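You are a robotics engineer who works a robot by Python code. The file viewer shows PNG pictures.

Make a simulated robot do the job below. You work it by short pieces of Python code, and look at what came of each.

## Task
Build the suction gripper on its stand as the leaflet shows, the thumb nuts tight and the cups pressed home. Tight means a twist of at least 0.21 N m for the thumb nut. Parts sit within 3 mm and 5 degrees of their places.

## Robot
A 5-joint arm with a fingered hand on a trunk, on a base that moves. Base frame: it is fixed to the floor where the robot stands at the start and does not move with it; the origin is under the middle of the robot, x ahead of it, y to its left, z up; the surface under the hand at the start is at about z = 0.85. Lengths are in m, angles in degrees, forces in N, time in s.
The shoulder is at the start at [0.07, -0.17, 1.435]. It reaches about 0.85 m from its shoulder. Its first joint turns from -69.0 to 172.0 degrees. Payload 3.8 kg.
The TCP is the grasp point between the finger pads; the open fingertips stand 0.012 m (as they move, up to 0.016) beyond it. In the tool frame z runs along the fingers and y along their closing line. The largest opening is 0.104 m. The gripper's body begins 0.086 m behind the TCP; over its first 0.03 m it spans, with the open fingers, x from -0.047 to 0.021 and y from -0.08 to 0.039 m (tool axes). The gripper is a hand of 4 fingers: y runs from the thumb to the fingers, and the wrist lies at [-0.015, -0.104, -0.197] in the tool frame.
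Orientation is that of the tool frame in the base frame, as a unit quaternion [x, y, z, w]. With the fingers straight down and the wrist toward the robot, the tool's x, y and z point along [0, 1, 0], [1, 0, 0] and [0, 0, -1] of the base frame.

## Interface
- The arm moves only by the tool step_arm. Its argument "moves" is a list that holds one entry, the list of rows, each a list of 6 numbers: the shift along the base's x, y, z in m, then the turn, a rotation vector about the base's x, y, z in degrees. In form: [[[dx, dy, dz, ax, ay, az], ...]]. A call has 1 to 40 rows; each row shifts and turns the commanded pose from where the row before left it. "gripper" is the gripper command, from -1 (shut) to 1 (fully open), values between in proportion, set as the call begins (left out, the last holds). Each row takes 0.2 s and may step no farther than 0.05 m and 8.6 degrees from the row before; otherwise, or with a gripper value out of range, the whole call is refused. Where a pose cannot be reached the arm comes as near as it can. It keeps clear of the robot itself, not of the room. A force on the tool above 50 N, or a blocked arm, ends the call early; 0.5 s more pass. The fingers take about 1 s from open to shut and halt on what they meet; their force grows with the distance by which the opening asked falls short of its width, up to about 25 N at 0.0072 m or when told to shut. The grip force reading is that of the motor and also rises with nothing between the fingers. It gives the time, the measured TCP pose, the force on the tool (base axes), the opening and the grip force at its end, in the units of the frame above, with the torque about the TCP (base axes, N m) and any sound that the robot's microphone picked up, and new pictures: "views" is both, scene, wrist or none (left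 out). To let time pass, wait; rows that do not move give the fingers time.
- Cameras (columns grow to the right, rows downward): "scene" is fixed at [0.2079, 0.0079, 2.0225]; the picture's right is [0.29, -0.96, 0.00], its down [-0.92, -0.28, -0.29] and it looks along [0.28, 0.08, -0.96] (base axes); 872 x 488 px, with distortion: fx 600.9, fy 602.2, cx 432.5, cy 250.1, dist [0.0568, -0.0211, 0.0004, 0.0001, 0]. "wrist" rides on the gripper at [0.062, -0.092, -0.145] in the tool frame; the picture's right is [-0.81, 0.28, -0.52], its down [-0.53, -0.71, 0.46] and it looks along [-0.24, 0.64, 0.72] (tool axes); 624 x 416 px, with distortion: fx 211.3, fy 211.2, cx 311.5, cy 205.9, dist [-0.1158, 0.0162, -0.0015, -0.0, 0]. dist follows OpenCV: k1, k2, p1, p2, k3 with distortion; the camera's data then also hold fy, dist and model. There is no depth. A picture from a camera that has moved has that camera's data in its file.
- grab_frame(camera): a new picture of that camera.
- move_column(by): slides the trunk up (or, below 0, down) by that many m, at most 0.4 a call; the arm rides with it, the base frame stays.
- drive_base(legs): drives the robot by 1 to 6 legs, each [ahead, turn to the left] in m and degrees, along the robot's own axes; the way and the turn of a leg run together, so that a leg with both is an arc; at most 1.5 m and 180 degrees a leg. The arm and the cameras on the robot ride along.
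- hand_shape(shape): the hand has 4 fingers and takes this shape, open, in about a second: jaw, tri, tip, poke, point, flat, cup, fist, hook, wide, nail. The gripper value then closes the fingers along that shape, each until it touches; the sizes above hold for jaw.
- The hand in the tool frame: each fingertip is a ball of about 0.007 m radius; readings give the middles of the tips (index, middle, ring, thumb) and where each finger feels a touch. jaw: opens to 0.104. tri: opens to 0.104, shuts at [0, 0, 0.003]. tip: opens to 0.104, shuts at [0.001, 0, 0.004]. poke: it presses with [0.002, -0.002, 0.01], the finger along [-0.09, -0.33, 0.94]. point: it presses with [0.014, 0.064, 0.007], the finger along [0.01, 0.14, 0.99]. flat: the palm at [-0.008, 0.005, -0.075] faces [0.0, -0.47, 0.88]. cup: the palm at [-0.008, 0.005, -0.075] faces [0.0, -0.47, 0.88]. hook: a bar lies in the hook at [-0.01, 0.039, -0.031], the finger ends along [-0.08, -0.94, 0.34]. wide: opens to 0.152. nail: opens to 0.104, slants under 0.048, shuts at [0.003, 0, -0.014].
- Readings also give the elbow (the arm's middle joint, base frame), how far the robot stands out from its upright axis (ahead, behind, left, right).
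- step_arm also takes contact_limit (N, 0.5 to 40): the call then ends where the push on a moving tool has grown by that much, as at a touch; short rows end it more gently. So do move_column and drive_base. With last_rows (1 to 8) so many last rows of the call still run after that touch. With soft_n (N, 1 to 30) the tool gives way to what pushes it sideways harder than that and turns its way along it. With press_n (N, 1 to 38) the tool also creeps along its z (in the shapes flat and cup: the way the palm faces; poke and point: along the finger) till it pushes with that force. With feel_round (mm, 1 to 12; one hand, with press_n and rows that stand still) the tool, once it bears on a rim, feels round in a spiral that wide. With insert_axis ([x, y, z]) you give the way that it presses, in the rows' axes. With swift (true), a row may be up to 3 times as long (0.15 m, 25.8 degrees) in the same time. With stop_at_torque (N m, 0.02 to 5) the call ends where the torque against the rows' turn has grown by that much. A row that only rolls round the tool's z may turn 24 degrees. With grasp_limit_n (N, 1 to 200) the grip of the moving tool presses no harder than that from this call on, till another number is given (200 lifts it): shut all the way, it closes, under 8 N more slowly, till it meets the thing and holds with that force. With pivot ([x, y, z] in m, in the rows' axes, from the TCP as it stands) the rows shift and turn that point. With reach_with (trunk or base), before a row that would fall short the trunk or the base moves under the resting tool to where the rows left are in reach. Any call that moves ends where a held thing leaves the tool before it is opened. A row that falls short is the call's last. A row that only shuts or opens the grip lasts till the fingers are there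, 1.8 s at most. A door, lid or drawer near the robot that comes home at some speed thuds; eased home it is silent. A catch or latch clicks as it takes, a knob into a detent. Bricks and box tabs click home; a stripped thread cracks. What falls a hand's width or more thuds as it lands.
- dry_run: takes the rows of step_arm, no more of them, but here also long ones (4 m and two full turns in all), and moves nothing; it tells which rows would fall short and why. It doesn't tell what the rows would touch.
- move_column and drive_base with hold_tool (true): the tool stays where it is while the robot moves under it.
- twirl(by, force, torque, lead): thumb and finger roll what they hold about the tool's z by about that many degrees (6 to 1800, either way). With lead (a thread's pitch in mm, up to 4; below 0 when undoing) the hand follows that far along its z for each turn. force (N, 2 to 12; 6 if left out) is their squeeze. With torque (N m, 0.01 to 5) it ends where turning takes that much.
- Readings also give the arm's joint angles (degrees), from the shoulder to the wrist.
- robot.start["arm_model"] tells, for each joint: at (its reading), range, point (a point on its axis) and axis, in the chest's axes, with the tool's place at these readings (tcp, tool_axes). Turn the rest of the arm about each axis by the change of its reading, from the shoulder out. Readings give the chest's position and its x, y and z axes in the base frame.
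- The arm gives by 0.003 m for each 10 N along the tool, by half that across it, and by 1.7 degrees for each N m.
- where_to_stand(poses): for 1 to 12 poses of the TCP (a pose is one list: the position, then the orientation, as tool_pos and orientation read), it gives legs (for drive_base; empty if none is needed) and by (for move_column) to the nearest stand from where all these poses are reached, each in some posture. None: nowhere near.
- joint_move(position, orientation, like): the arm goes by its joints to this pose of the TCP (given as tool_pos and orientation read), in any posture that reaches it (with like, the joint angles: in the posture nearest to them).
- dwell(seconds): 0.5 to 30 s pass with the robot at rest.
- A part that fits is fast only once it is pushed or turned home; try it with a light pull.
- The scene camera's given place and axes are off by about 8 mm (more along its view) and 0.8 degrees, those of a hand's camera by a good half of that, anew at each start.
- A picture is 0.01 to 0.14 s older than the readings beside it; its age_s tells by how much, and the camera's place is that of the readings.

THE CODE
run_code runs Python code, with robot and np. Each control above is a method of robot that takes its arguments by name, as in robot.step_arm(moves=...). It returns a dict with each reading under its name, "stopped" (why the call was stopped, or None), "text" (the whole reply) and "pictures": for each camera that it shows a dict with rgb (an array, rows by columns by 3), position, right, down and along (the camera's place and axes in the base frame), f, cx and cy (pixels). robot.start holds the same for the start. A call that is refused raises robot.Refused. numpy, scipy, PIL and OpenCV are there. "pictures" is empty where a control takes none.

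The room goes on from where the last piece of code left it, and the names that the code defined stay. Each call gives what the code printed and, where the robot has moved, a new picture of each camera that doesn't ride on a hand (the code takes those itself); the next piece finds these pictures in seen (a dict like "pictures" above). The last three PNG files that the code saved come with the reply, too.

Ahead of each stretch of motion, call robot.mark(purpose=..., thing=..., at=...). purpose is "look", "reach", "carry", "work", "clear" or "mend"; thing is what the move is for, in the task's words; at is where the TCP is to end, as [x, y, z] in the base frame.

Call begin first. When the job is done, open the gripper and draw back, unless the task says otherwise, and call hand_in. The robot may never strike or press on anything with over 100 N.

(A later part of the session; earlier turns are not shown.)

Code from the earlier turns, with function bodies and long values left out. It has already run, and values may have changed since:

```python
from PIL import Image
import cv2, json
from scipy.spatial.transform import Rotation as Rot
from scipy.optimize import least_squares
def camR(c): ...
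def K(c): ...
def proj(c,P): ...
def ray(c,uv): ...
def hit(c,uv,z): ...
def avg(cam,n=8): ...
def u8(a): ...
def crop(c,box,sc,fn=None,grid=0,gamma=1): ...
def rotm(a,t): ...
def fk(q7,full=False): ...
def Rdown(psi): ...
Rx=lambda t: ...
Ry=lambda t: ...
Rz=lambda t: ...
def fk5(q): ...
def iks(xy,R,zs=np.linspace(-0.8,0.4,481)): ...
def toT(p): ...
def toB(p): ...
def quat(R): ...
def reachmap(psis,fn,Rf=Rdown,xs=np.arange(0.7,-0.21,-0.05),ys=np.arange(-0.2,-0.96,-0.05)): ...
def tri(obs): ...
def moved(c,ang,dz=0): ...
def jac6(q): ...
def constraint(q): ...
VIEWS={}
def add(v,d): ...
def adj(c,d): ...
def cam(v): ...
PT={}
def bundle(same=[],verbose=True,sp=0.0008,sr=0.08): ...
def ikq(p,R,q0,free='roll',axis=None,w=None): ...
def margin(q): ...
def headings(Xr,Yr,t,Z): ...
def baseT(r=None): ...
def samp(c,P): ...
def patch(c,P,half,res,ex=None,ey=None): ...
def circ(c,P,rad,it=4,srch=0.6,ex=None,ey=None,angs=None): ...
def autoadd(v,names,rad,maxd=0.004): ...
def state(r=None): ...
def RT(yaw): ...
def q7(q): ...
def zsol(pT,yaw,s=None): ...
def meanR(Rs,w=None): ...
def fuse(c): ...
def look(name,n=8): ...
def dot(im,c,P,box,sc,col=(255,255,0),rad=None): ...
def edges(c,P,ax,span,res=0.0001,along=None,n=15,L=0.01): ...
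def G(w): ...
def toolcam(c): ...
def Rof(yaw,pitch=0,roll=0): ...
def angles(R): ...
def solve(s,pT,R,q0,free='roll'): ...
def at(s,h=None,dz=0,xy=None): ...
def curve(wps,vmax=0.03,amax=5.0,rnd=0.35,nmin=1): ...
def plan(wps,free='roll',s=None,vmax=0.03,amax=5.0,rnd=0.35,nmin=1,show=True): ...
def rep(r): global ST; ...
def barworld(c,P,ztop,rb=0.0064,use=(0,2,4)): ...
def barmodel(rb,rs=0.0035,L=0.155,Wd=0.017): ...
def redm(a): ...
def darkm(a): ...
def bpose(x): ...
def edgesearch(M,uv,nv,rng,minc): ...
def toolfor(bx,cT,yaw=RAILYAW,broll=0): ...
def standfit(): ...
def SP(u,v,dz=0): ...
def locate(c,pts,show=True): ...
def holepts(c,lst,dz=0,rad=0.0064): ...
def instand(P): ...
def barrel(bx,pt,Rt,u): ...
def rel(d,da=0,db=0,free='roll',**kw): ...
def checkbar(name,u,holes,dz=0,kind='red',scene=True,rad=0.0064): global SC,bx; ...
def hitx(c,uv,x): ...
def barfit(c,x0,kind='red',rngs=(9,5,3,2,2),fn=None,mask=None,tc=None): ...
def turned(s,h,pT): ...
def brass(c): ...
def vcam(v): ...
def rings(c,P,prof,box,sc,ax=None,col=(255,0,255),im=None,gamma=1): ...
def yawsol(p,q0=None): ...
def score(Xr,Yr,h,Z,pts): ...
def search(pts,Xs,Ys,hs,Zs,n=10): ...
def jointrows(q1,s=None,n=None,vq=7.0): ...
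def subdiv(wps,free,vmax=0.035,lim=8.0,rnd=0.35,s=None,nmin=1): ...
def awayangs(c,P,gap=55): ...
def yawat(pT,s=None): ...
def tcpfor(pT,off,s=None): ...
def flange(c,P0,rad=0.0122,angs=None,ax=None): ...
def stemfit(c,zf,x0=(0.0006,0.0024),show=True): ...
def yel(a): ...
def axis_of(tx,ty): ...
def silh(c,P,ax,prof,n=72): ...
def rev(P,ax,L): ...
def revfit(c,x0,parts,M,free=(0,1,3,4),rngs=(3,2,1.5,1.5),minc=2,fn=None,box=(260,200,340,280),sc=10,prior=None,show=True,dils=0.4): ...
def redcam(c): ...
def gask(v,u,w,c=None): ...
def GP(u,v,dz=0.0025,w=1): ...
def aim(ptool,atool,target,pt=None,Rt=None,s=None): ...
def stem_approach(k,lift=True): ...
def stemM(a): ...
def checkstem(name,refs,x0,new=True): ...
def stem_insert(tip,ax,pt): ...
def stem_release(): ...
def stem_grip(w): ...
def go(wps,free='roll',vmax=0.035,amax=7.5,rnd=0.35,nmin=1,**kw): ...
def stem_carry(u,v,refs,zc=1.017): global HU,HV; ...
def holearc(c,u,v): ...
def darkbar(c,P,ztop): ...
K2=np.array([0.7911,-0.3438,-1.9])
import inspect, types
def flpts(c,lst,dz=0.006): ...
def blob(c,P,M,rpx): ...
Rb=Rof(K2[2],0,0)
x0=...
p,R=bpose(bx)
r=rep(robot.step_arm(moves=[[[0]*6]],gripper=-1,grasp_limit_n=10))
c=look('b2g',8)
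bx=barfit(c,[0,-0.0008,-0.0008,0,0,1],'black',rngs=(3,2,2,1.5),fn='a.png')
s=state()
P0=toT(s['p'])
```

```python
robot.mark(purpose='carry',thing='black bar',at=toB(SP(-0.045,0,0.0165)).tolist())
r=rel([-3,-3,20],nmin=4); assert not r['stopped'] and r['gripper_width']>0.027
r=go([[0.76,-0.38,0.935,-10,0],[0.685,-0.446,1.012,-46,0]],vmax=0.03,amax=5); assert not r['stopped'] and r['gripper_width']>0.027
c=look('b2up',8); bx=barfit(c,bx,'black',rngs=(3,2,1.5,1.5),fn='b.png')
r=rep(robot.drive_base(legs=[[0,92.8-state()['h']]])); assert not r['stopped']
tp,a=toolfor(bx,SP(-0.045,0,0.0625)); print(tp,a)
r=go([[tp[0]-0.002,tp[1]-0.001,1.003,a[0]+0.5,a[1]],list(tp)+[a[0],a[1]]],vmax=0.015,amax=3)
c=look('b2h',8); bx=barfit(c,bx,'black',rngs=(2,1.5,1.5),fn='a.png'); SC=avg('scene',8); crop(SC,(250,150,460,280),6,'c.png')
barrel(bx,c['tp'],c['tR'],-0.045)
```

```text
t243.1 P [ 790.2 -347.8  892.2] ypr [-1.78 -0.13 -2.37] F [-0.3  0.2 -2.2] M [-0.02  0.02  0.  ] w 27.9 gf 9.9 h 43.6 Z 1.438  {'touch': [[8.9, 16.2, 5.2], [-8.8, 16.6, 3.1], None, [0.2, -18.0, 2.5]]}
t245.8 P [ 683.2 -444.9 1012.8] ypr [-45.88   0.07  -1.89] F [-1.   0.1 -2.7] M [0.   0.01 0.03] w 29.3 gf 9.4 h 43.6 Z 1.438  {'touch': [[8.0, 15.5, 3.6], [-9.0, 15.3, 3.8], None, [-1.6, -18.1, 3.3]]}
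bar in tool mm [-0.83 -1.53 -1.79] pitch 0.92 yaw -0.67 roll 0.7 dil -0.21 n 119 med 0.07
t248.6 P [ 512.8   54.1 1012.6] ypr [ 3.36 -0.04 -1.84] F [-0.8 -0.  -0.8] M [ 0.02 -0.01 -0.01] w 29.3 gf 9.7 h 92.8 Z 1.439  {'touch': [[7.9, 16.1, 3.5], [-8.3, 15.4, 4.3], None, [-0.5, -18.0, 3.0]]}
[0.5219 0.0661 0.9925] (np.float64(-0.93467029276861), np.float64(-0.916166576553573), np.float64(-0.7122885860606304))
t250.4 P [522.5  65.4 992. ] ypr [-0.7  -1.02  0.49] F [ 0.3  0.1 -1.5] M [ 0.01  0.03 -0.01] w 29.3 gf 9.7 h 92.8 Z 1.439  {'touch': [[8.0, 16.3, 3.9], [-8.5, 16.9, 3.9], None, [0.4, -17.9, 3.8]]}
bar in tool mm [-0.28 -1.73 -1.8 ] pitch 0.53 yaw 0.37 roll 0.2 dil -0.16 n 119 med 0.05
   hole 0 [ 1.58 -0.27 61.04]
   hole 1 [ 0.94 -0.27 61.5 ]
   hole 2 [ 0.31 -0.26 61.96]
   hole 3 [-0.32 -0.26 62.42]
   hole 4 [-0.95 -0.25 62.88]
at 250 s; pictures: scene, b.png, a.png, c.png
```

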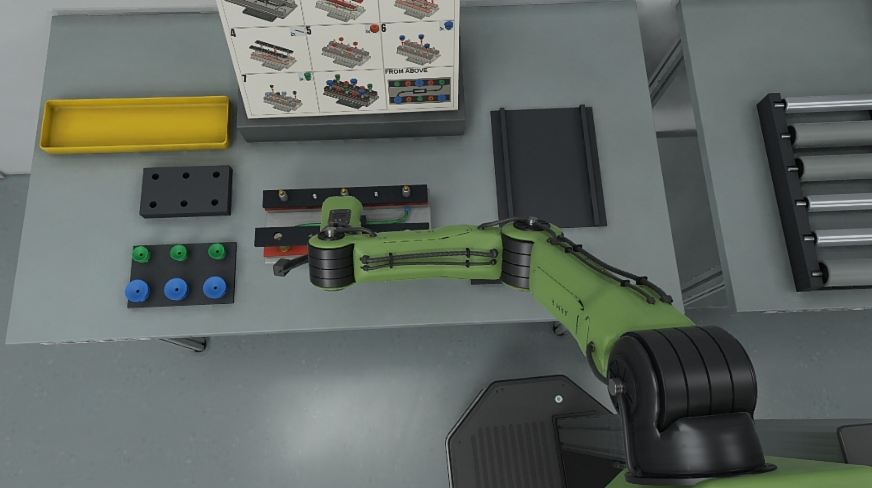

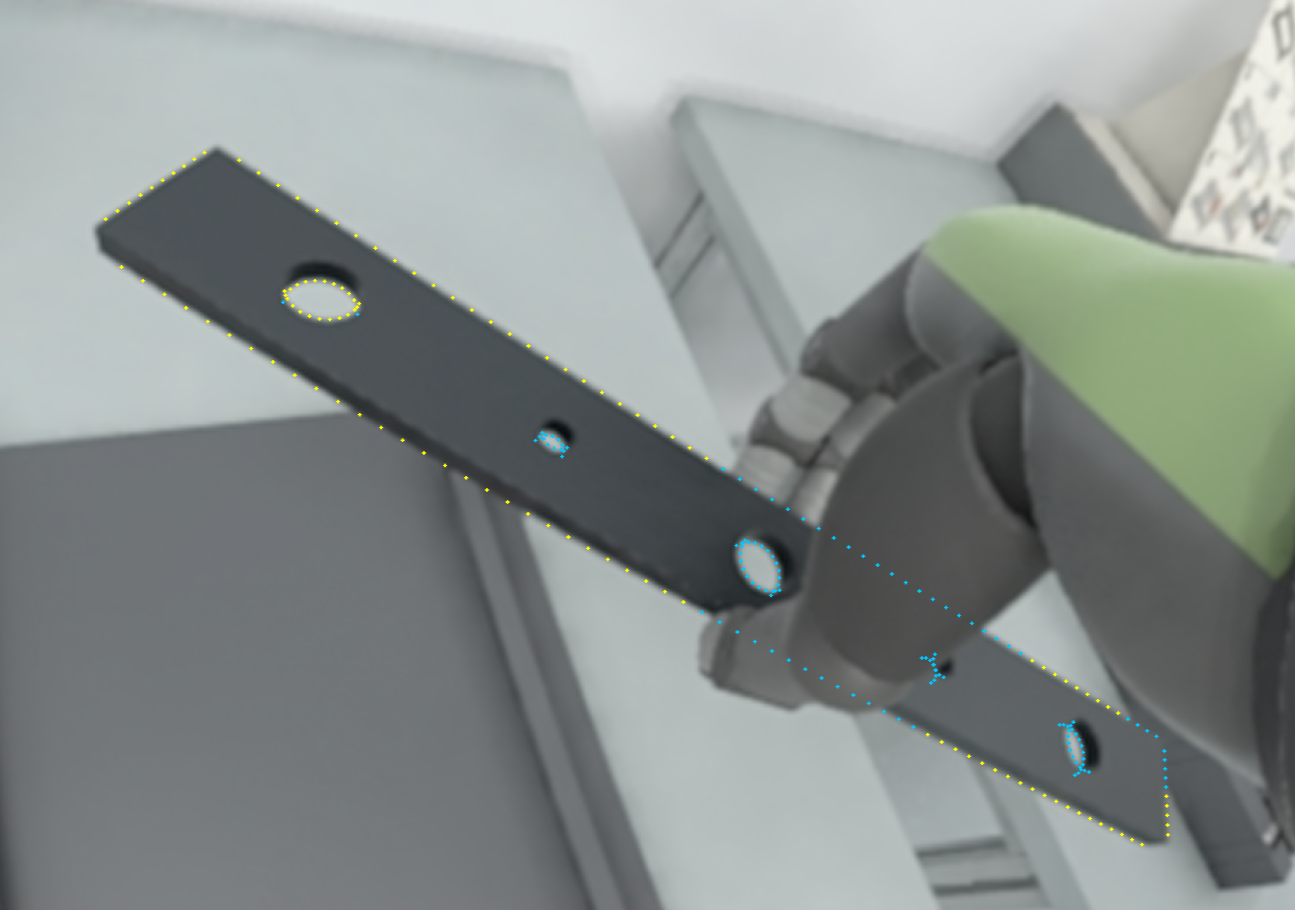

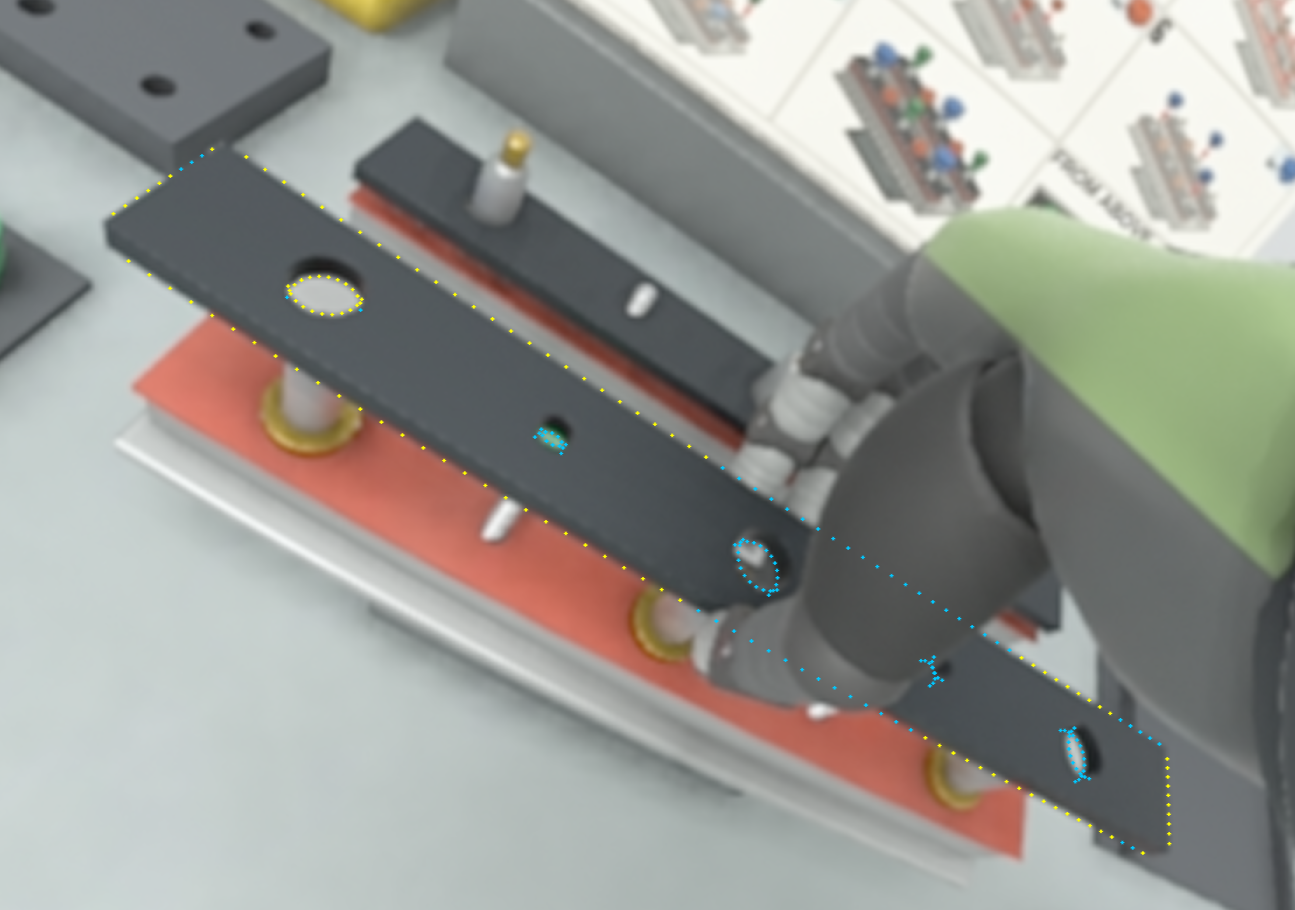

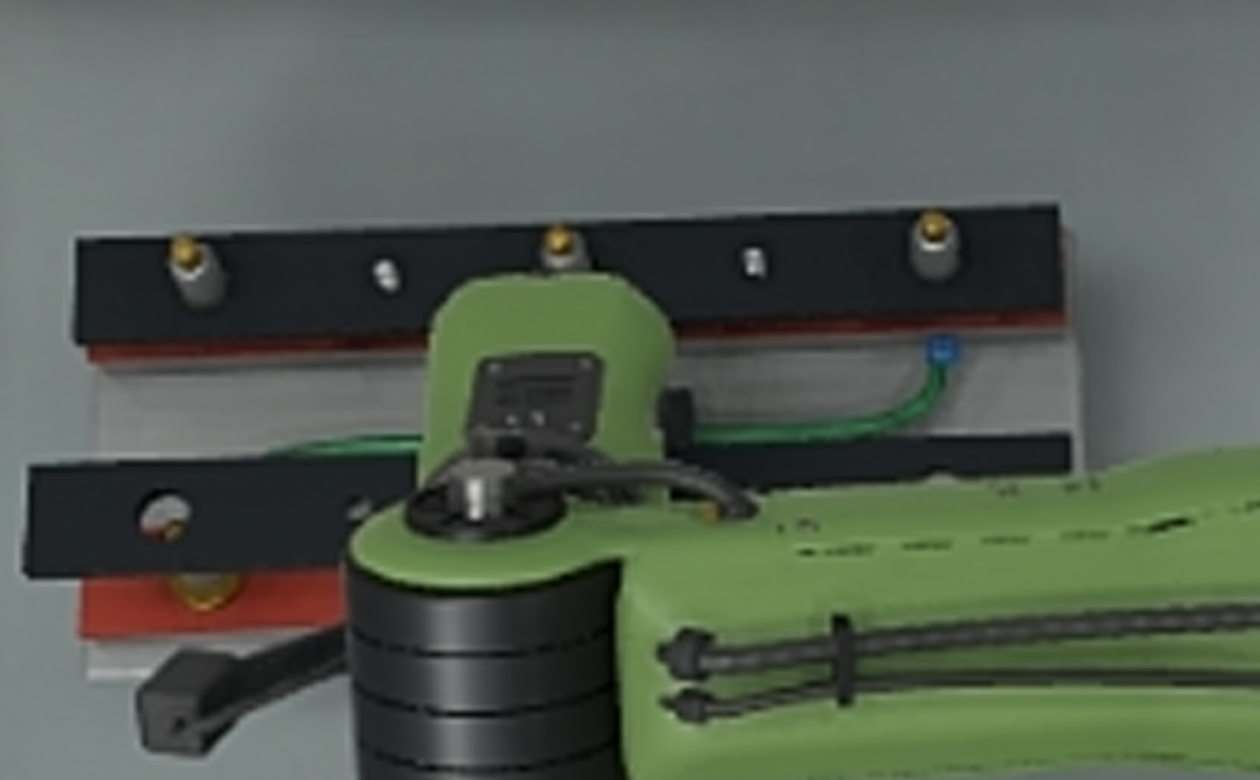

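```python
cs=cam(SC); zt=0.062
P,r_,e=circ(cs,toB(SP(-0.044,0.115,zt-0.004)),0.007,srch=0.4); print('scene hole',((instand(P)-[-0.045,0.115,0])*1e3).round(2),round(r_*2e3,1),round(e,2))
def prof(c,u0,u1,v0,v1,z,alongv=True,n=81):
    if alongv: t=np.linspace(u0,u1,n); P=np.array([[toB(SP(a,b,z)) for a in t] for b in np.linspace(v0,v1,12)])
    else: t=np.linspace(v0,v1,n); P=np.array([[toB(SP(a,b,z)) for b in t] for a in np.linspace(u0,u1,12)])
    g=np.abs(np.gradient(samp(c,P).max(-1).mean(0))); w=np.maximum(g-0.5*g.max(),0); return round(float((w*t).sum()/w.sum()*1e3),2)
print('held bar far edge L',prof(cs,-0.034,-0.022,0.10,0.15,zt),'R',prof(cs,-0.034,-0.022,-0.15,-0.10,zt),'left end',prof(cs,-0.055,-0.035,0.149,0.161,zt,False))
print('seated bar far edge L',prof(cs,0.056,0.068,0.125,0.15,0.0173),'R',prof(cs,0.056,0.068,-0.15,-0.13,0.0173),'left end',prof(cs,0.035,0.055,0.149,0.161,0.0173,False))
```

```text
scene hole [ 1.64  0.08 58.  ] 12.9 0.32
held bar far edge L -26.75 R -28.84 left end 154.89
seated bar far edge L 62.2 R 62.14 left end 154.98
at 250 s; pictures: none, as the robot has not moved
```

```python
r=rel([-0.2,0.1,-7],da=0.55,db=0.45,nmin=3,contact_limit=3); assert not r['stopped']
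c=look('b2i',8); bx=barfit(c,bx,'black',rngs=(2,1.5,1.5),fn='a.png'); barrel(bx,c['tp'],c['tR'],-0.045)
SC=avg('scene',8); cs=cam(SC); zt=0.055
print('held bar far edge L',prof(cs,-0.034,-0.022,0.10,0.15,zt),'R',prof(cs,-0.034,-0.022,-0.15,-0.10,zt),'left end',prof(cs,-0.055,-0.035,0.149,0.161,zt,False))
```

```text
t251.5 P [522.2  67.1 985.2] ypr [-0.16 -0.72  0.75] F [ 0.3 -0.  -2.4] M [-0.01 -0.03  0.01] w 29.3 gf 9.7 h 92.8 Z 1.439  {'touch': [[8.0, 15.5, 4.2], [-7.6, 15.9, 2.4], None, [0.3, -19.4, 3.3]]}
bar in tool mm [ 0.05 -1.61 -1.61] pitch -0.11 yaw 0.46 roll 0.0 dil -0.15 n 122 med 0.07
   hole 0 [ 0.46  1.45 53.5 ]
   hole 1 [ 0.3   1.46 54.34]
   hole 2 [ 0.13  1.47 55.18]
   hole 3 [-0.03  1.47 56.02]
   hole 4 [-0.19  1.48 56.86]
held bar far edge L -28.36 R -28.33 left end 154.88
at 252 s; pictures: scene, a.png
```

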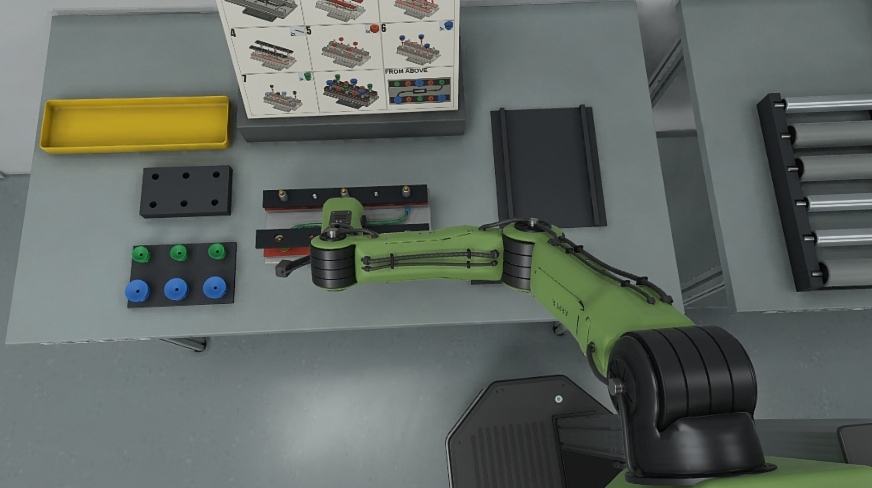

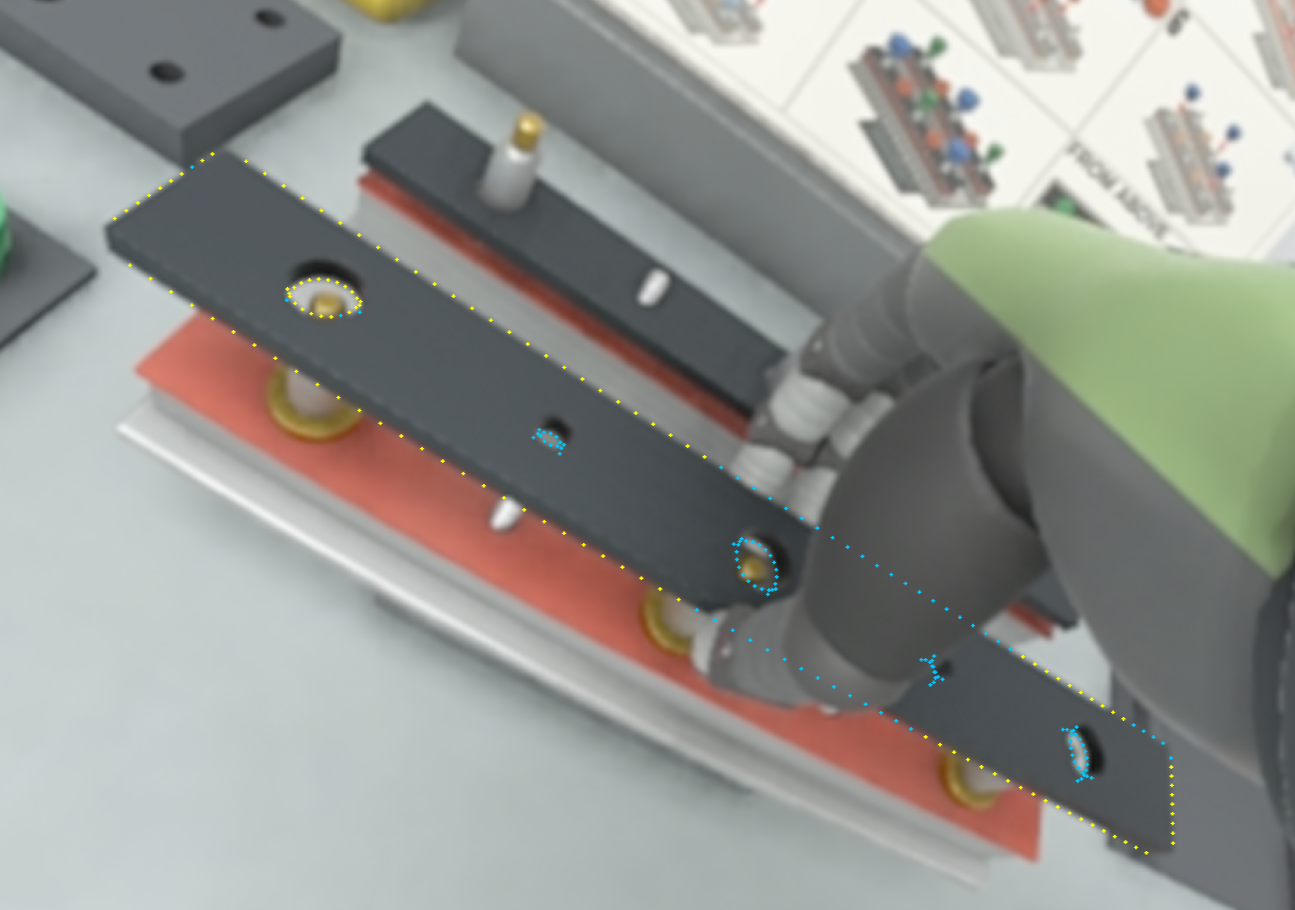

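```python
r=rep(robot.move_column(by=-0.0385,contact_limit=3))
c=look('b2d',8); bx=barfit(c,bx,'black',rngs=(3,2,1.5),fn='a.png'); barrel(bx,c['tp'],c['tR'],-0.045)
```

```text
t254.5 P [521.2  67.2 947.2] ypr [-0.28 -0.6   0.7 ] F [ 0.5  0.1 -0.8] M [ 0.03 -0.   -0.01] w 29.2 gf 10.6 h 92.8 Z 1.399  {'touch': [[7.9, 15.5, 3.9], [-9.1, 15.3, 3.2], None, [-0.4, -19.1, 2.7]]}
bar in tool mm [ 2.82 -1.96 -0.52] pitch -0.89 yaw 1.38 roll -1.7 dil 0.38 n 99 med 0.18
   hole 0 [ 1.22  4.3  13.1 ]
   hole 1 [ 0.01  4.33 14.64]
   hole 2 [-1.2   4.36 16.18]
   hole 3 [-2.41  4.4  17.72]
   hole 4 [-3.62  4.43 19.27]
at 254 s; pictures: scene, a.png
```

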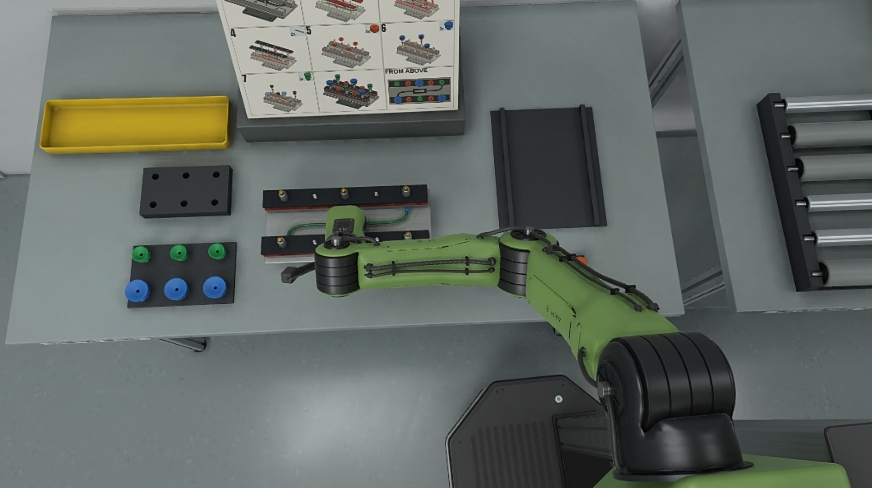

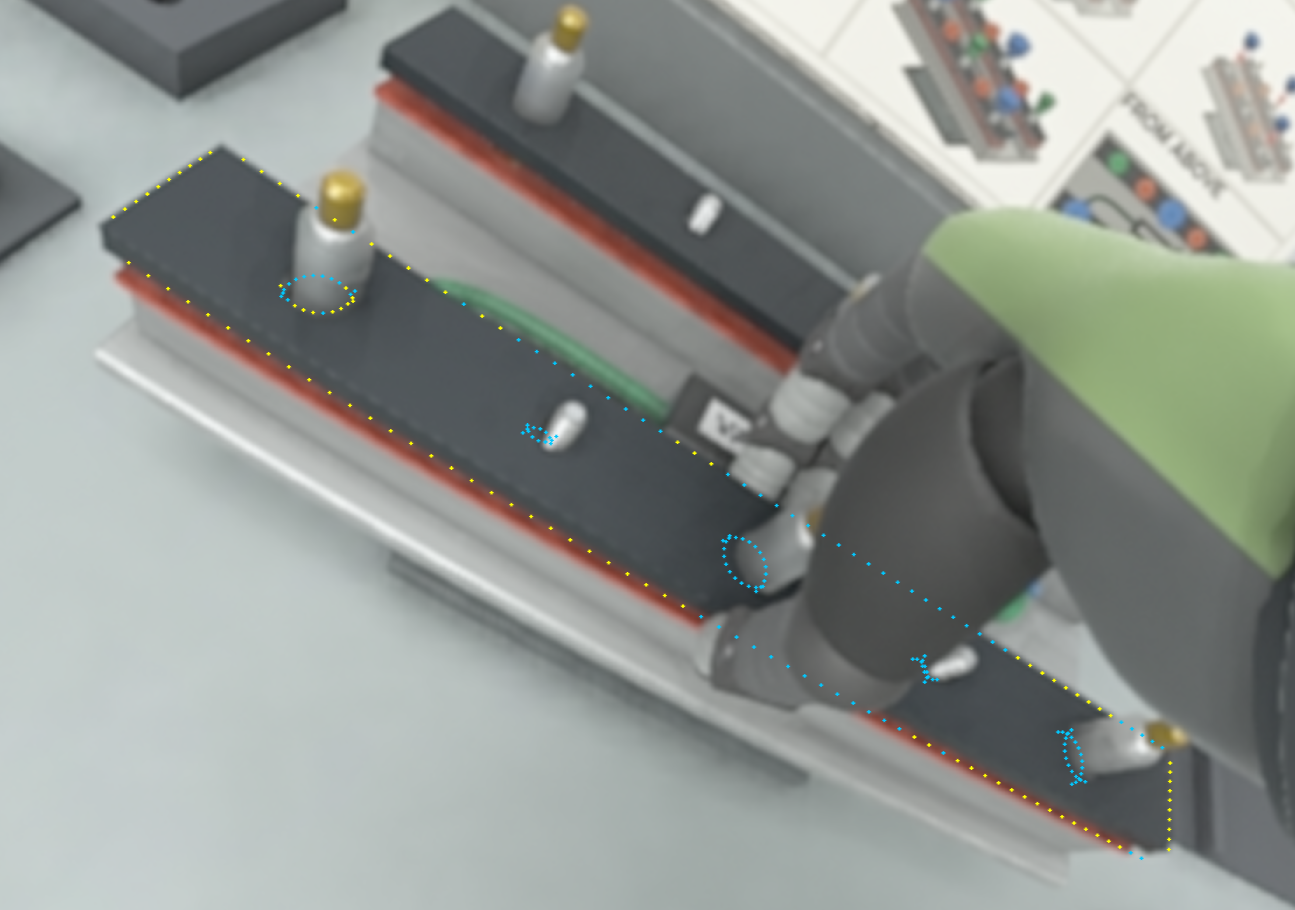

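```python
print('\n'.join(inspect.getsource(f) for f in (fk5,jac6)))
def rollmap(Z,z,psis,xs,ys):
    for y in ys:
        line=''
        for x in xs:
            q=np.array([0,45,100,-95,90.]); out=[]
            for psi in psis:
                qq,a,e=ikq(np.array([x,y,z-Z]),Rdown(psi),q,'roll'); out.append(a if e<0.05 and margin(qq)>2 else np.nan)
            line+=' | '+' '.join('%4.1f'%a for a in out)
        print('%.2f'%y,line)
for Z in (1.40,1.46):
    print('Z',Z,'x=',[0.2,0.25,0.3,0.35,0.4,0.45]); rollmap(Z,0.965,(-70,-85,-100,-115),[0.2,0.25,0.3,0.35,0.4,0.45],[-0.42,-0.47,-0.52,-0.57,-0.62])
crop(SC0:=VIEWS['S'],(465,245,600,295),9,'a.png')
```

```text
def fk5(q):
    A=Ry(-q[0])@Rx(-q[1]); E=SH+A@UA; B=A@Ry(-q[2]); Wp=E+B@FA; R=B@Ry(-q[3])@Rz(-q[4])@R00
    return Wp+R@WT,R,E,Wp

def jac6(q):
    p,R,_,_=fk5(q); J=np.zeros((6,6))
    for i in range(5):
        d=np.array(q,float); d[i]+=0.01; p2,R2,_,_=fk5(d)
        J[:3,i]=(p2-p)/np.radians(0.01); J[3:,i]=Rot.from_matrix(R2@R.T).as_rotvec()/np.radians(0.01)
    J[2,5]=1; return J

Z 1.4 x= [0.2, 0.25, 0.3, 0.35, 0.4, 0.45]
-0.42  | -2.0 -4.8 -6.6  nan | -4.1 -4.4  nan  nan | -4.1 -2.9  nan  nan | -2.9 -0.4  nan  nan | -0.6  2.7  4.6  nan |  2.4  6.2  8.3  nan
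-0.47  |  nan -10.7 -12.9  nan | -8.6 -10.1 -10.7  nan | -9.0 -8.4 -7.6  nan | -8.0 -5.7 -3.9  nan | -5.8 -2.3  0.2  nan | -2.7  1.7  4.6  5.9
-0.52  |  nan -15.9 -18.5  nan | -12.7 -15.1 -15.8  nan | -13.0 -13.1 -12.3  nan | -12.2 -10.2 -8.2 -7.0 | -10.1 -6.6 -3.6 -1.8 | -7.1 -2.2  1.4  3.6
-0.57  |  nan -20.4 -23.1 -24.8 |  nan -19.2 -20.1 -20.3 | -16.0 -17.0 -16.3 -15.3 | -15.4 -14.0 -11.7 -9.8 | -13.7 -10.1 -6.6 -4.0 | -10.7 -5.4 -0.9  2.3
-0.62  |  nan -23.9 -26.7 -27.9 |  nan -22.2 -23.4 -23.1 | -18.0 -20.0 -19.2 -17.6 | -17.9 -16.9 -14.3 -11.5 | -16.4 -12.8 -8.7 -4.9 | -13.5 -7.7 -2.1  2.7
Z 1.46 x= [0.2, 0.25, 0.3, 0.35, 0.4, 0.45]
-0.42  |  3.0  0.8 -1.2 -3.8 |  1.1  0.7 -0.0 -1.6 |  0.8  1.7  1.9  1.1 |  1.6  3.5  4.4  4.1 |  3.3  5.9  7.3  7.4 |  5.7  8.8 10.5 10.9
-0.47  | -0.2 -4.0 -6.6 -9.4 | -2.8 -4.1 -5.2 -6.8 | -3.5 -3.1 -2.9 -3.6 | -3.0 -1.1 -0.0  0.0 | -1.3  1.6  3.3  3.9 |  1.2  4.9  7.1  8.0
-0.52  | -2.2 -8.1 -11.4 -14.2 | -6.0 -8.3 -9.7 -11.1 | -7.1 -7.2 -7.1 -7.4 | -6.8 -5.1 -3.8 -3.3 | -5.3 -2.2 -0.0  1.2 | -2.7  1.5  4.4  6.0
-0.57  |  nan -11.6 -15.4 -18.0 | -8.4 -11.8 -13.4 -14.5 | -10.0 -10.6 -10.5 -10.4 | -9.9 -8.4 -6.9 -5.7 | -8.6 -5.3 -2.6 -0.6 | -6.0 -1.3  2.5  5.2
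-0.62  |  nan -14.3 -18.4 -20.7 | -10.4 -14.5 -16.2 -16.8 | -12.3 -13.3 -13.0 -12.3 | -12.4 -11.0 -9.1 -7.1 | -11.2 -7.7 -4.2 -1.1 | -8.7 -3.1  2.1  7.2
at 254 s; pictures: a.png
```

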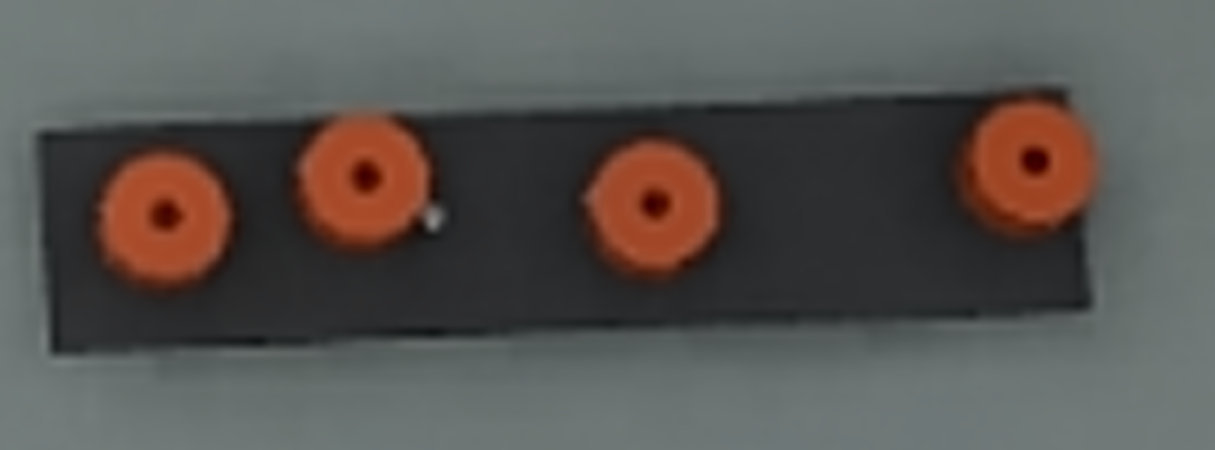

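```python
res=[]
for k,v in VIEWS.items():
    if v['f']>400: continue
    cc=vcam(k)
    for n in ('nut1','nut2','nut3','nut4'):
        P=np.array(PT[n]); X=camR(cc)@(P-cc['position'])
        if X[2]>0.02 and np.hypot(X[0],X[1])/X[2]<2.0:
            uv=proj(cc,P)
            if 15<uv[0]<610 and 15<uv[1]<400: res.append((round(np.linalg.norm(X),3),k,n,uv.round(0),round(np.degrees(np.arccos(abs((P-cc['position'])[2])/np.linalg.norm(X))))))
res.sort(key=lambda t:t[0])
for t in res[:40]: print(t)
seenk=[];ims=[]
for d,k,n,uv,a in res:
    if (k,n) in seenk: continue
    seenk.append((k,n)); o=crop(VIEWS[k],(uv[0]-30,uv[1]-30,uv[0]+30,uv[1]+30),4,gamma=0.7); cv2.putText(o,k+' '+n,(2,14),0,0.5,(255,255,0),1); ims.append(o)
    if len(ims)==30: break
while len(ims)%6: ims.append(ims[0]*0)
Image.fromarray(np.vstack([np.hstack(ims[i:i+6]) for i in range(0,len(ims),6)])).save('a.png')
```

```text
(np.float64(0.135), 'w10', 'nut3', array([187., 399.]), 15)
(np.float64(0.139), 'w10', 'nut2', array([ 59., 328.]), 20)
(np.float64(0.145), 'w4', 'nut3', array([167., 393.]), 13)
(np.float64(0.147), 'w5', 'nut3', array([171., 387.]), 12)
(np.float64(0.152), 'w4', 'nut2', array([ 53., 318.]), 21)
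(np.float64(0.152), 'w11', 'nut3', array([187., 393.]), 14)
(np.float64(0.152), 'w12', 'nut3', array([187., 393.]), 14)
(np.float64(0.154), 'w5', 'nut2', array([ 63., 313.]), 20)
(np.float64(0.154), 'w8', 'nut3', array([167., 390.]), 10)
(np.float64(0.155), 'w11', 'nut2', array([ 76., 331.]), 17)
(np.float64(0.155), 'w12', 'nut2', array([ 76., 331.]), 17)
(np.float64(0.163), 'w8', 'nut2', array([ 66., 319.]), 21)
(np.float64(0.173), 'w9', 'nut3', array([170., 385.]), 9)
(np.float64(0.178), 'w9', 'nut2', array([ 77., 324.]), 17)
(np.float64(0.197), 'w3', 'nut3', array([178., 374.]), 9)
(np.float64(0.201), 'w3', 'nut2', array([100., 321.]), 14)
(np.float64(0.216), 'w3', 'nut1', array([ 22., 300.]), 25)
(np.float64(0.251), 'w7', 'nut2', array([134., 372.]), 5)
(np.float64(0.252), 'w6', 'nut2', array([134., 373.]), 5)
(np.float64(0.258), 'w6', 'nut1', array([ 69., 367.]), 14)
(np.float64(0.258), 'w7', 'nut1', array([ 69., 367.]), 14)
(np.float64(0.315), 'w13', 'nut1', array([325., 382.]), 40)
(np.float64(0.343), 'w13', 'nut2', array([350., 399.]), 45)
(np.float64(0.352), 'i', 'nut1', array([347., 243.]), 50)
(np.float64(0.365), 'w37', 'nut1', array([382., 316.]), 52)
(np.float64(0.366), 'w28', 'nut1', array([455., 370.]), 57)
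(np.float64(0.366), 'w29', 'nut1', array([455., 370.]), 57)
(np.float64(0.371), 'w36', 'nut1', array([378., 314.]), 51)
(np.float64(0.377), 'w27', 'nut1', array([443., 370.]), 54)
(np.float64(0.381), 'w35', 'nut1', array([369., 313.]), 49)
(np.float64(0.382), 'w26', 'nut1', array([437., 370.]), 53)
(np.float64(0.386), 'w25', 'nut1', array([430., 370.]), 53)
(np.float64(0.386), 'i', 'nut2', array([356., 229.]), 54)
(np.float64(0.387), 'tmp', 'nut1', array([431., 370.]), 53)
(np.float64(0.39), 'b2d', 'nut1', array([421., 369.]), 56)
(np.float64(0.392), 'w34', 'nut1', array([373., 286.]), 48)
(np.float64(0.397), 'w37', 'nut2', array([392., 298.]), 55)
(np.float64(0.402), 'w36', 'nut2', array([388., 297.]), 54)
(np.float64(0.404), 'w28', 'nut2', array([474., 371.]), 60)
(np.float64(0.404), 'w29', 'nut2', array([475., 371.]), 60)
at 254 s; pictures: a.png
```

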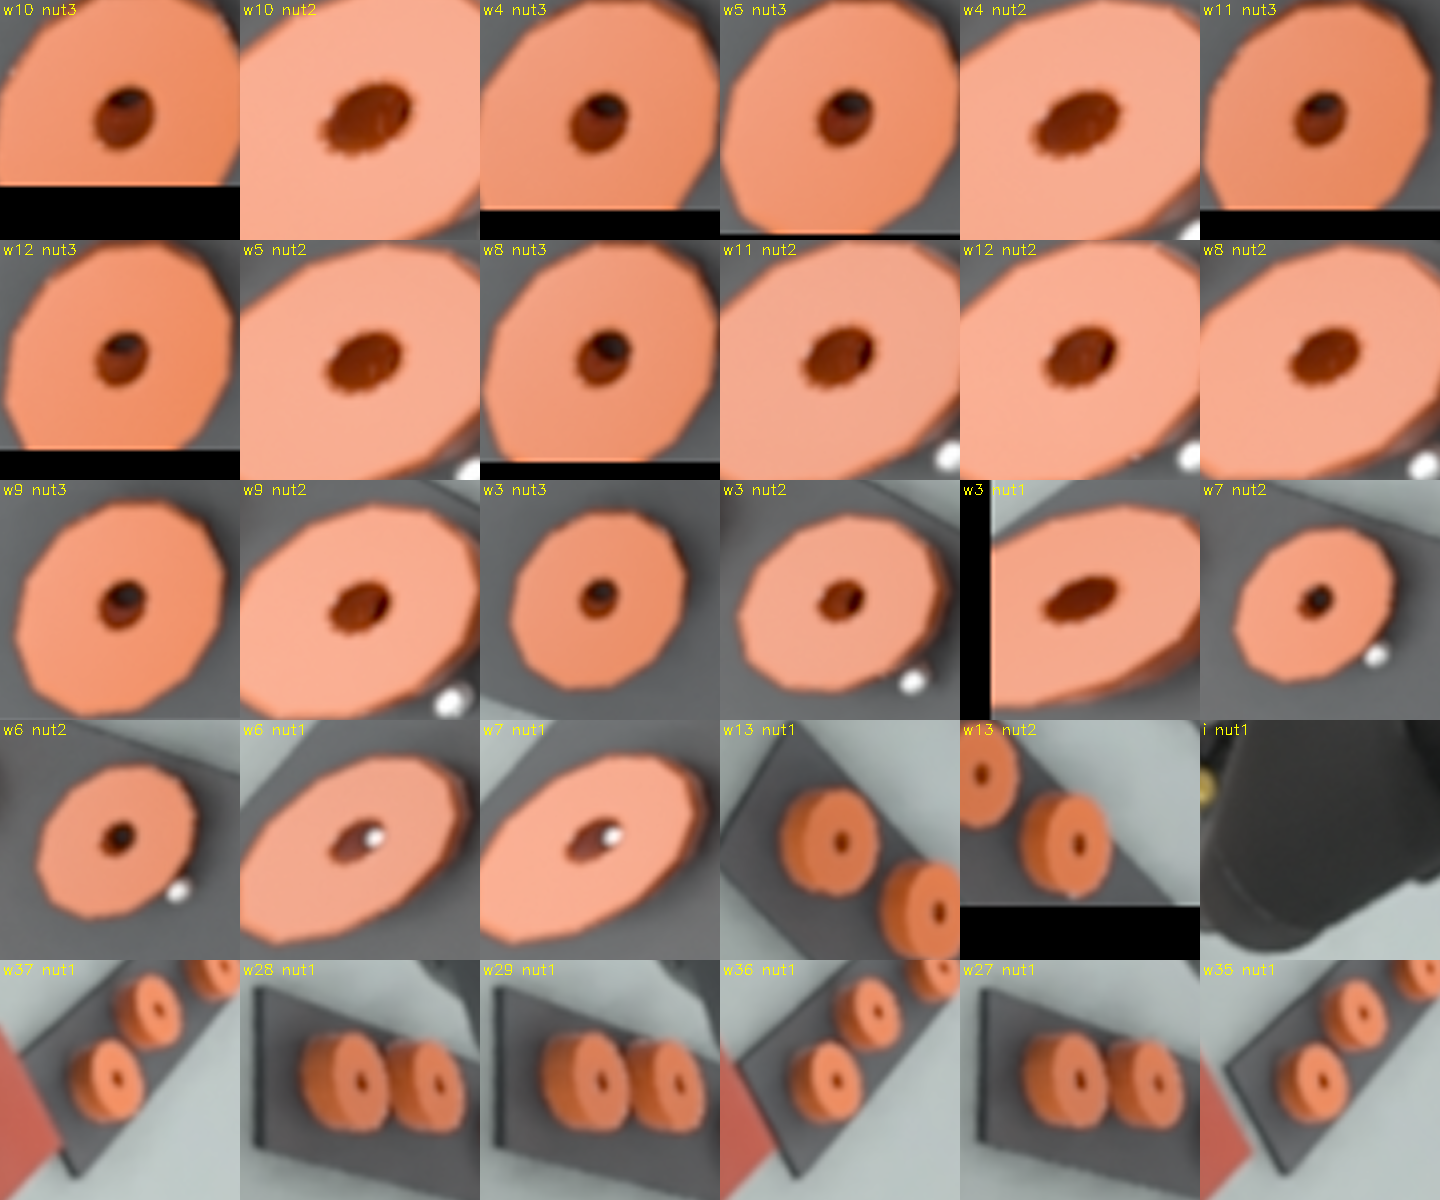

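```python
NUT={k:toT(np.array(PT['nut%d'%k])) for k in (1,2,3,4)}; print(NUT)
STUD={'NR':SP(-0.045,-0.0575,0.032),'NL':SP(-0.045,0.0575,0.032),'FR':SP(0.045,-0.0575,0.032),'FL':SP(0.045,0.0575,0.032)}
def rollat(p,psi,q=np.array([0,45,100,-95,90.])):
    qq,a,e=ikq(np.array(p),Rdown(psi),q,'roll'); return (a if e<0.05 else np.nan),qq
# for a radius: azimuth and height at which roll=0 and d roll/d psi=0
for psi in (-80,-90,-100):
  for rad in (0.44,0.47,0.5,0.53,0.56,0.59,0.62):
    def f(x):
        p=[rad*np.cos(np.radians(x[0])),rad*np.sin(np.radians(x[0])),x[1]]; a=rollat(p,psi-10)[0]; b=rollat(p,psi+10)[0]; return np.nan_to_num([a,b],nan=20)
    s_=least_squares(f,[-57,-0.5],x_scale=[1,0.01],diff_step=1e-3); p=[rad*np.cos(np.radians(s_.x[0])),rad*np.sin(np.radians(s_.x[0])),s_.x[1]]
    a,q=rollat(p,psi); print(psi,rad,'az %.1f Z %.3f'%(s_.x[0],0.964-s_.x[1]),s_.fun.round(2),round(a,2),q.round(0),'mg %.0f'%min(margin(rollat(p,psi+d)[1]) for d in(-12,12)))
```

```text
{1: array([ 0.4733, -0.1944,  0.8739]), 2: array([ 0.4799, -0.2389,  0.8738]), 3: array([ 0.4706, -0.3013,  0.8739]), 4: array([ 0.4761, -0.3851,  0.874 ])}
-80 0.44 az -58.2 Z 1.386 [0. 0.] 0.0 [ -37.   46.  139. -105.  108.] mg 1
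-80 0.47 az -57.7 Z 1.419 [-0. -0.] 0.03 [-34.  44. 129. -97. 105.] mg 9
-80 0.5 az -57.8 Z 1.452 [0. 0.] 0.05 [-31.  43. 120. -90. 103.] mg 16
-80 0.53 az -58.5 Z 1.485 [0. 0.] 0.08 [-28.  42. 110. -81. 101.] mg 25
-80 0.56 az -60.0 Z 1.520 [-0. -0.] 0.1 [-25.  41.  98. -72.  99.] mg 34
-80 0.59 az -62.4 Z 1.558 [0. 0.] 0.13 [-23.  40.  85. -61.  96.] mg 40
-80 0.62 az -66.6 Z 1.601 [0. 0.] 0.18 [-19.  39.  68. -47.  94.] mg 44
-90 0.44 az -57.3 Z 1.380 [-0.  0.] 0.15 [ -30.   41.  138. -114.  109.] mg -8
-90 0.47 az -56.6 Z 1.411 [-0.  0.] 0.15 [ -27.   40.  129. -107.  107.] mg -0
-90 0.5 az -56.5 Z 1.442 [-0.  0.] 0.15 [ -25.   40.  119. -100.  105.] mg 7
-90 0.53 az -56.9 Z 1.473 [-0. -0.] 0.15 [-22.  39. 110. -92. 104.] mg 15
-90 0.56 az -58.0 Z 1.506 [-0. -0.] 0.15 [-19.  38.  99. -84. 102.] mg 24
-90 0.59 az -59.8 Z 1.541 [-0.  0.] 0.15 [-17.  38.  87. -74. 100.] mg 34
-90 0.62 az -62.9 Z 1.581 [0. 0.] 0.15 [-13.  38.  72. -61.  98.] mg 46
-100 0.44 az -54.9 Z 1.350 [0. 0.] 0.27 [ -19.   37.  139. -130.  109.] mg -22
-100 0.47 az -54.1 Z 1.380 [-0. -0.] 0.26 [ -18.   37.  130. -122.  109.] mg -14
-100 0.5 az -53.9 Z 1.411 [-0. -0.] 0.24 [ -16.   36.  121. -114.  108.] mg -6
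-100 0.53 az -54.2 Z 1.441 [0. 0.] 0.23 [ -14.   36.  112. -106.  106.] mg 2
-100 0.56 az -55.0 Z 1.474 [-0.  0.] 0.22 [-12.  36. 101. -98. 105.] mg 11
-100 0.59 az -56.6 Z 1.509 [-0.  0.] 0.2 [-10.  36.  90. -88. 104.] mg 20
-100 0.62 az -59.3 Z 1.550 [0. 0.] 0.17 [ -7.  36.  76. -76. 102.] mg 33
at 254 s; pictures: none, as the robot has not moved
```

```python
for Z in (1.40,1.46):
  print('Z',Z)
  for rad in (0.36,0.39,0.42,0.45,0.5):
    line=''
    for az in (0,-10,-20,-30,-40,-50):
        p=[rad*np.cos(np.radians(az)),rad*np.sin(np.radians(az)),0.869-Z]; q,psi=yawsol(p)
        line+=' | az%d '%az+('--' if q is None else 'dpsi %.0f q2 %.0f mg %.0f'%(psi-az,q[1],margin(q)))
    print(rad,line)
```

```text
Z 1.4
0.36  | az0 dpsi 25 q2 -25 mg -2 | az-10 dpsi 24 q2 -16 mg 7 | az-20 dpsi 24 q2 -6 mg 17 | az-30 dpsi 27 q2 5 mg 23 | az-40 dpsi 32 q2 17 mg 21 | az-50 dpsi 45 q2 32 mg 18
0.39  | az0 dpsi 26 q2 -23 mg 0 | az-10 dpsi 24 q2 -14 mg 9 | az-20 dpsi 23 q2 -4 mg 19 | az-30 dpsi 24 q2 8 mg 25 | az-40 dpsi 28 q2 20 mg 23 | az-50 dpsi 40 q2 35 mg 21
0.42  | az0 dpsi 26 q2 -21 mg 2 | az-10 dpsi 23 q2 -12 mg 11 | az-20 dpsi 22 q2 -2 mg 21 | az-30 dpsi 22 q2 10 mg 28 | az-40 dpsi 24 q2 22 mg 26 | az-50 dpsi 35 q2 37 mg 24
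0.45  | az0 dpsi 26 q2 -19 mg 4 | az-10 dpsi 23 q2 -10 mg 13 | az-20 dpsi 20 q2 -0 mg 23 | az-30 dpsi 19 q2 11 mg 32 | az-40 dpsi 20 q2 23 mg 29 | az-50 dpsi 28 q2 38 mg 28
0.5  | az0 dpsi 25 q2 -17 mg 6 | az-10 dpsi 21 q2 -8 mg 15 | az-20 dpsi 17 q2 2 mg 25 | az-30 dpsi 14 q2 13 mg 36 | az-40 dpsi 13 q2 25 mg 35 | az-50 dpsi 14 q2 38 mg 33
Z 1.46
0.36  | az0 dpsi 21 q2 -21 mg 2 | az-10 dpsi 22 q2 -13 mg 10 | az-20 dpsi 24 q2 -5 mg 18 | az-30 dpsi 27 q2 4 mg 27 | az-40 dpsi 33 q2 14 mg 31 | az-50 dpsi 42 q2 23 mg 24
0.39  | az0 dpsi 22 q2 -19 mg 4 | az-10 dpsi 22 q2 -12 mg 11 | az-20 dpsi 23 q2 -3 mg 20 | az-30 dpsi 25 q2 6 mg 29 | az-40 dpsi 30 q2 16 mg 35 | az-50 dpsi 39 q2 26 mg 26
0.42  | az0 dpsi 23 q2 -18 mg 5 | az-10 dpsi 22 q2 -10 mg 13 | az-20 dpsi 21 q2 -1 mg 22 | az-30 dpsi 23 q2 8 mg 31 | az-40 dpsi 26 q2 18 mg 39 | az-50 dpsi 35 q2 28 mg 29
0.45  | az0 dpsi 23 q2 -17 mg 6 | az-10 dpsi 21 q2 -9 mg 14 | az-20 dpsi 20 q2 -0 mg 23 | az-30 dpsi 20 q2 9 mg 32 | az-40 dpsi 23 q2 19 mg 42 | az-50 dpsi 30 q2 30 mg 33
0.5  | az0 dpsi 22 q2 -15 mg 8 | az-10 dpsi 20 q2 -7 mg 16 | az-20 dpsi 18 q2 2 mg 25 | az-30 dpsi 16 q2 11 mg 34 | az-40 dpsi 17 q2 21 mg 44 | az-50 dpsi 21 q2 32 mg 39
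at 254 s; pictures: none, as the robot has not moved
```

```python
import itertools
def arc(b,s_,t):
    k=s_*np.sinc(np.radians(t)/2/np.pi); a=np.radians(b[2]+t/2); return np.array([b[0]+k*np.cos(a),b[1]+k*np.sin(a),b[2]+t])
def legto(b,P,rad,az):
    tg=rad*np.array([np.cos(np.radians(az)),np.sin(np.radians(az))])
    def f(x):
        e=arc(b,*x); return Rz(-e[2])[:2,:2]@(np.array(P[:2])-e[:2])-tg
    t0=np.degrees(np.arctan2(P[1]-b[1],P[0]-b[0]))-az-b[2]
    x=least_squares(f,[0,t0],x_scale=[0.01,1],method='lm').x; return x,arc(b,*x)
def basenow():
    s=state(); return np.r_[toT(s['cp'])[:2],s['h']]
b0=basenow(); print(b0)
def chain(x,no,so,show=False):
    b=b0; cost=[]
    for i in range(4):
        l,b=legto(b,NUT[no[i]],x[2*i],x[2*i+1]); yaw=b[2]+x[2*i+1]+np.interp(x[2*i+1],[-50,-40,-30],[33,26,23])
        cost+=[l[0]/0.1,l[1]/60,max(0,b[0]-0.115)/0.005,yaw/(25 if no[i]<3 else 50)]
        if show: print('pick',no[i],l.round(3),b.round(3),'r,az',x[2*i:2*i+2].round(3),'yaw %.0f'%yaw)
        l,b=legto(b,STUD[so[i]],0.535,-57.3); yaw=b[2]-87
        cost+=[l[0]/0.1,l[1]/60,max(0,b[0]-0.12)/0.005,(yaw-0)/8]
        if show: print('  place',so[i],l.round(3),b.round(3),'yaw %.0f'%yaw)
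    return np.array(cost)
out=[]
for no in [(4,3,2,1),(4,3,1,2),(3,4,2,1),(1,2,3,4)]:
    for so in [('NR','FR','FL','NL'),('FR','NR','NL','FL'),('NR','FR','NL','FL'),('FR','FL','NL','NR'),('NR','NL','FR','FL'),('FR','NR','FL','NL')]:
        s_=least_squares(chain,[0.42,-42]*4,bounds=([0.39,-50]*4,[0.52,-25]*4),x_scale=[0.01,2]*4,args=(no,so),max_nfev=25,diff_step=1e-3); out.append((s_.cost,no,so,s_.x))
out.sort(key=lambda t:t[0])
for c_,no,so,x in out[:3]: print(round(c_,2)); chain(x,no,so,True)
```

```text
[ 0.052  -0.381  92.7898]
8.07
pick 3 [  0.053 -38.575] [ 0.067 -0.331 54.215] r,az [  0.405 -50.   ] yaw 37
  place FR [ 0.137 26.494] [ 0.119 -0.205 80.709] yaw -6
pick 4 [ -0.06 -75.33] [ 0.078 -0.243  5.379] r,az [  0.422 -25.   ] yaw 3
  place NR [-0.031 82.432] [ 0.059 -0.264 87.811] yaw 1
pick 2 [  0.005 -34.991] [ 0.06  -0.26  52.819] r,az [  0.42 -50.  ] yaw 36
  place NL [ 0.079 39.679] [ 0.084 -0.186 92.498] yaw 5
pick 1 [ -0.001 -43.72 ] [ 0.083 -0.186 48.778] r,az [  0.39 -50.  ] yaw 32
  place FL [ 0.097 32.93 ] [ 0.124 -0.099 81.708] yaw -5
9.08
pick 3 [  0.043 -37.353] [ 0.064 -0.34  55.436] r,az [  0.409 -50.   ] yaw 38
  place FR [ 0.148 25.145] [ 0.118 -0.204 80.582] yaw -6
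pick 4 [ -0.057 -75.613] [ 0.079 -0.24   4.969] r,az [  0.422 -25.   ] yaw 3
  place NR [-0.033 82.692] [ 0.058 -0.263 87.661] yaw 1
pick 2 [  0.02  -36.961] [ 0.065 -0.244 50.7  ] r,az [  0.415 -50.   ] yaw 34
  place FL [ 0.154 31.634] [ 0.126 -0.104 82.334] yaw -5
pick 1 [ -0.08  -50.101] [ 0.084 -0.17  32.233] r,az [  0.39  -35.891] yaw 21
  place NL [-0.011 59.412] [ 0.079 -0.179 91.645] yaw 5
10.04
pick 1 [  0.096 -29.606] [ 0.072 -0.288 63.183] r,az [  0.413 -50.   ] yaw 46
  place FR [ 0.114 14.786] [ 0.109 -0.182 77.969] yaw -9
pick 2 [ -0.041 -56.938] [ 0.084 -0.211 21.031] r,az [  0.397 -25.   ] yaw 19
  place NR [-0.055 65.516] [ 0.053 -0.254 86.547] yaw -0
pick 3 [ -0.009 -41.989] [ 0.05  -0.261 44.558] r,az [  0.423 -50.   ] yaw 28
  place FL [ 0.177 37.981] [ 0.127 -0.106 82.539] yaw -4
pick 4 [ -0.066 -63.159] [ 0.087 -0.155 19.38 ] r,az [  0.452 -50.   ] yaw 2
  place NL [-0.023 71.447] [ 0.075 -0.173 90.826] yaw 4
at 254 s; pictures: none, as the robot has not moved
```

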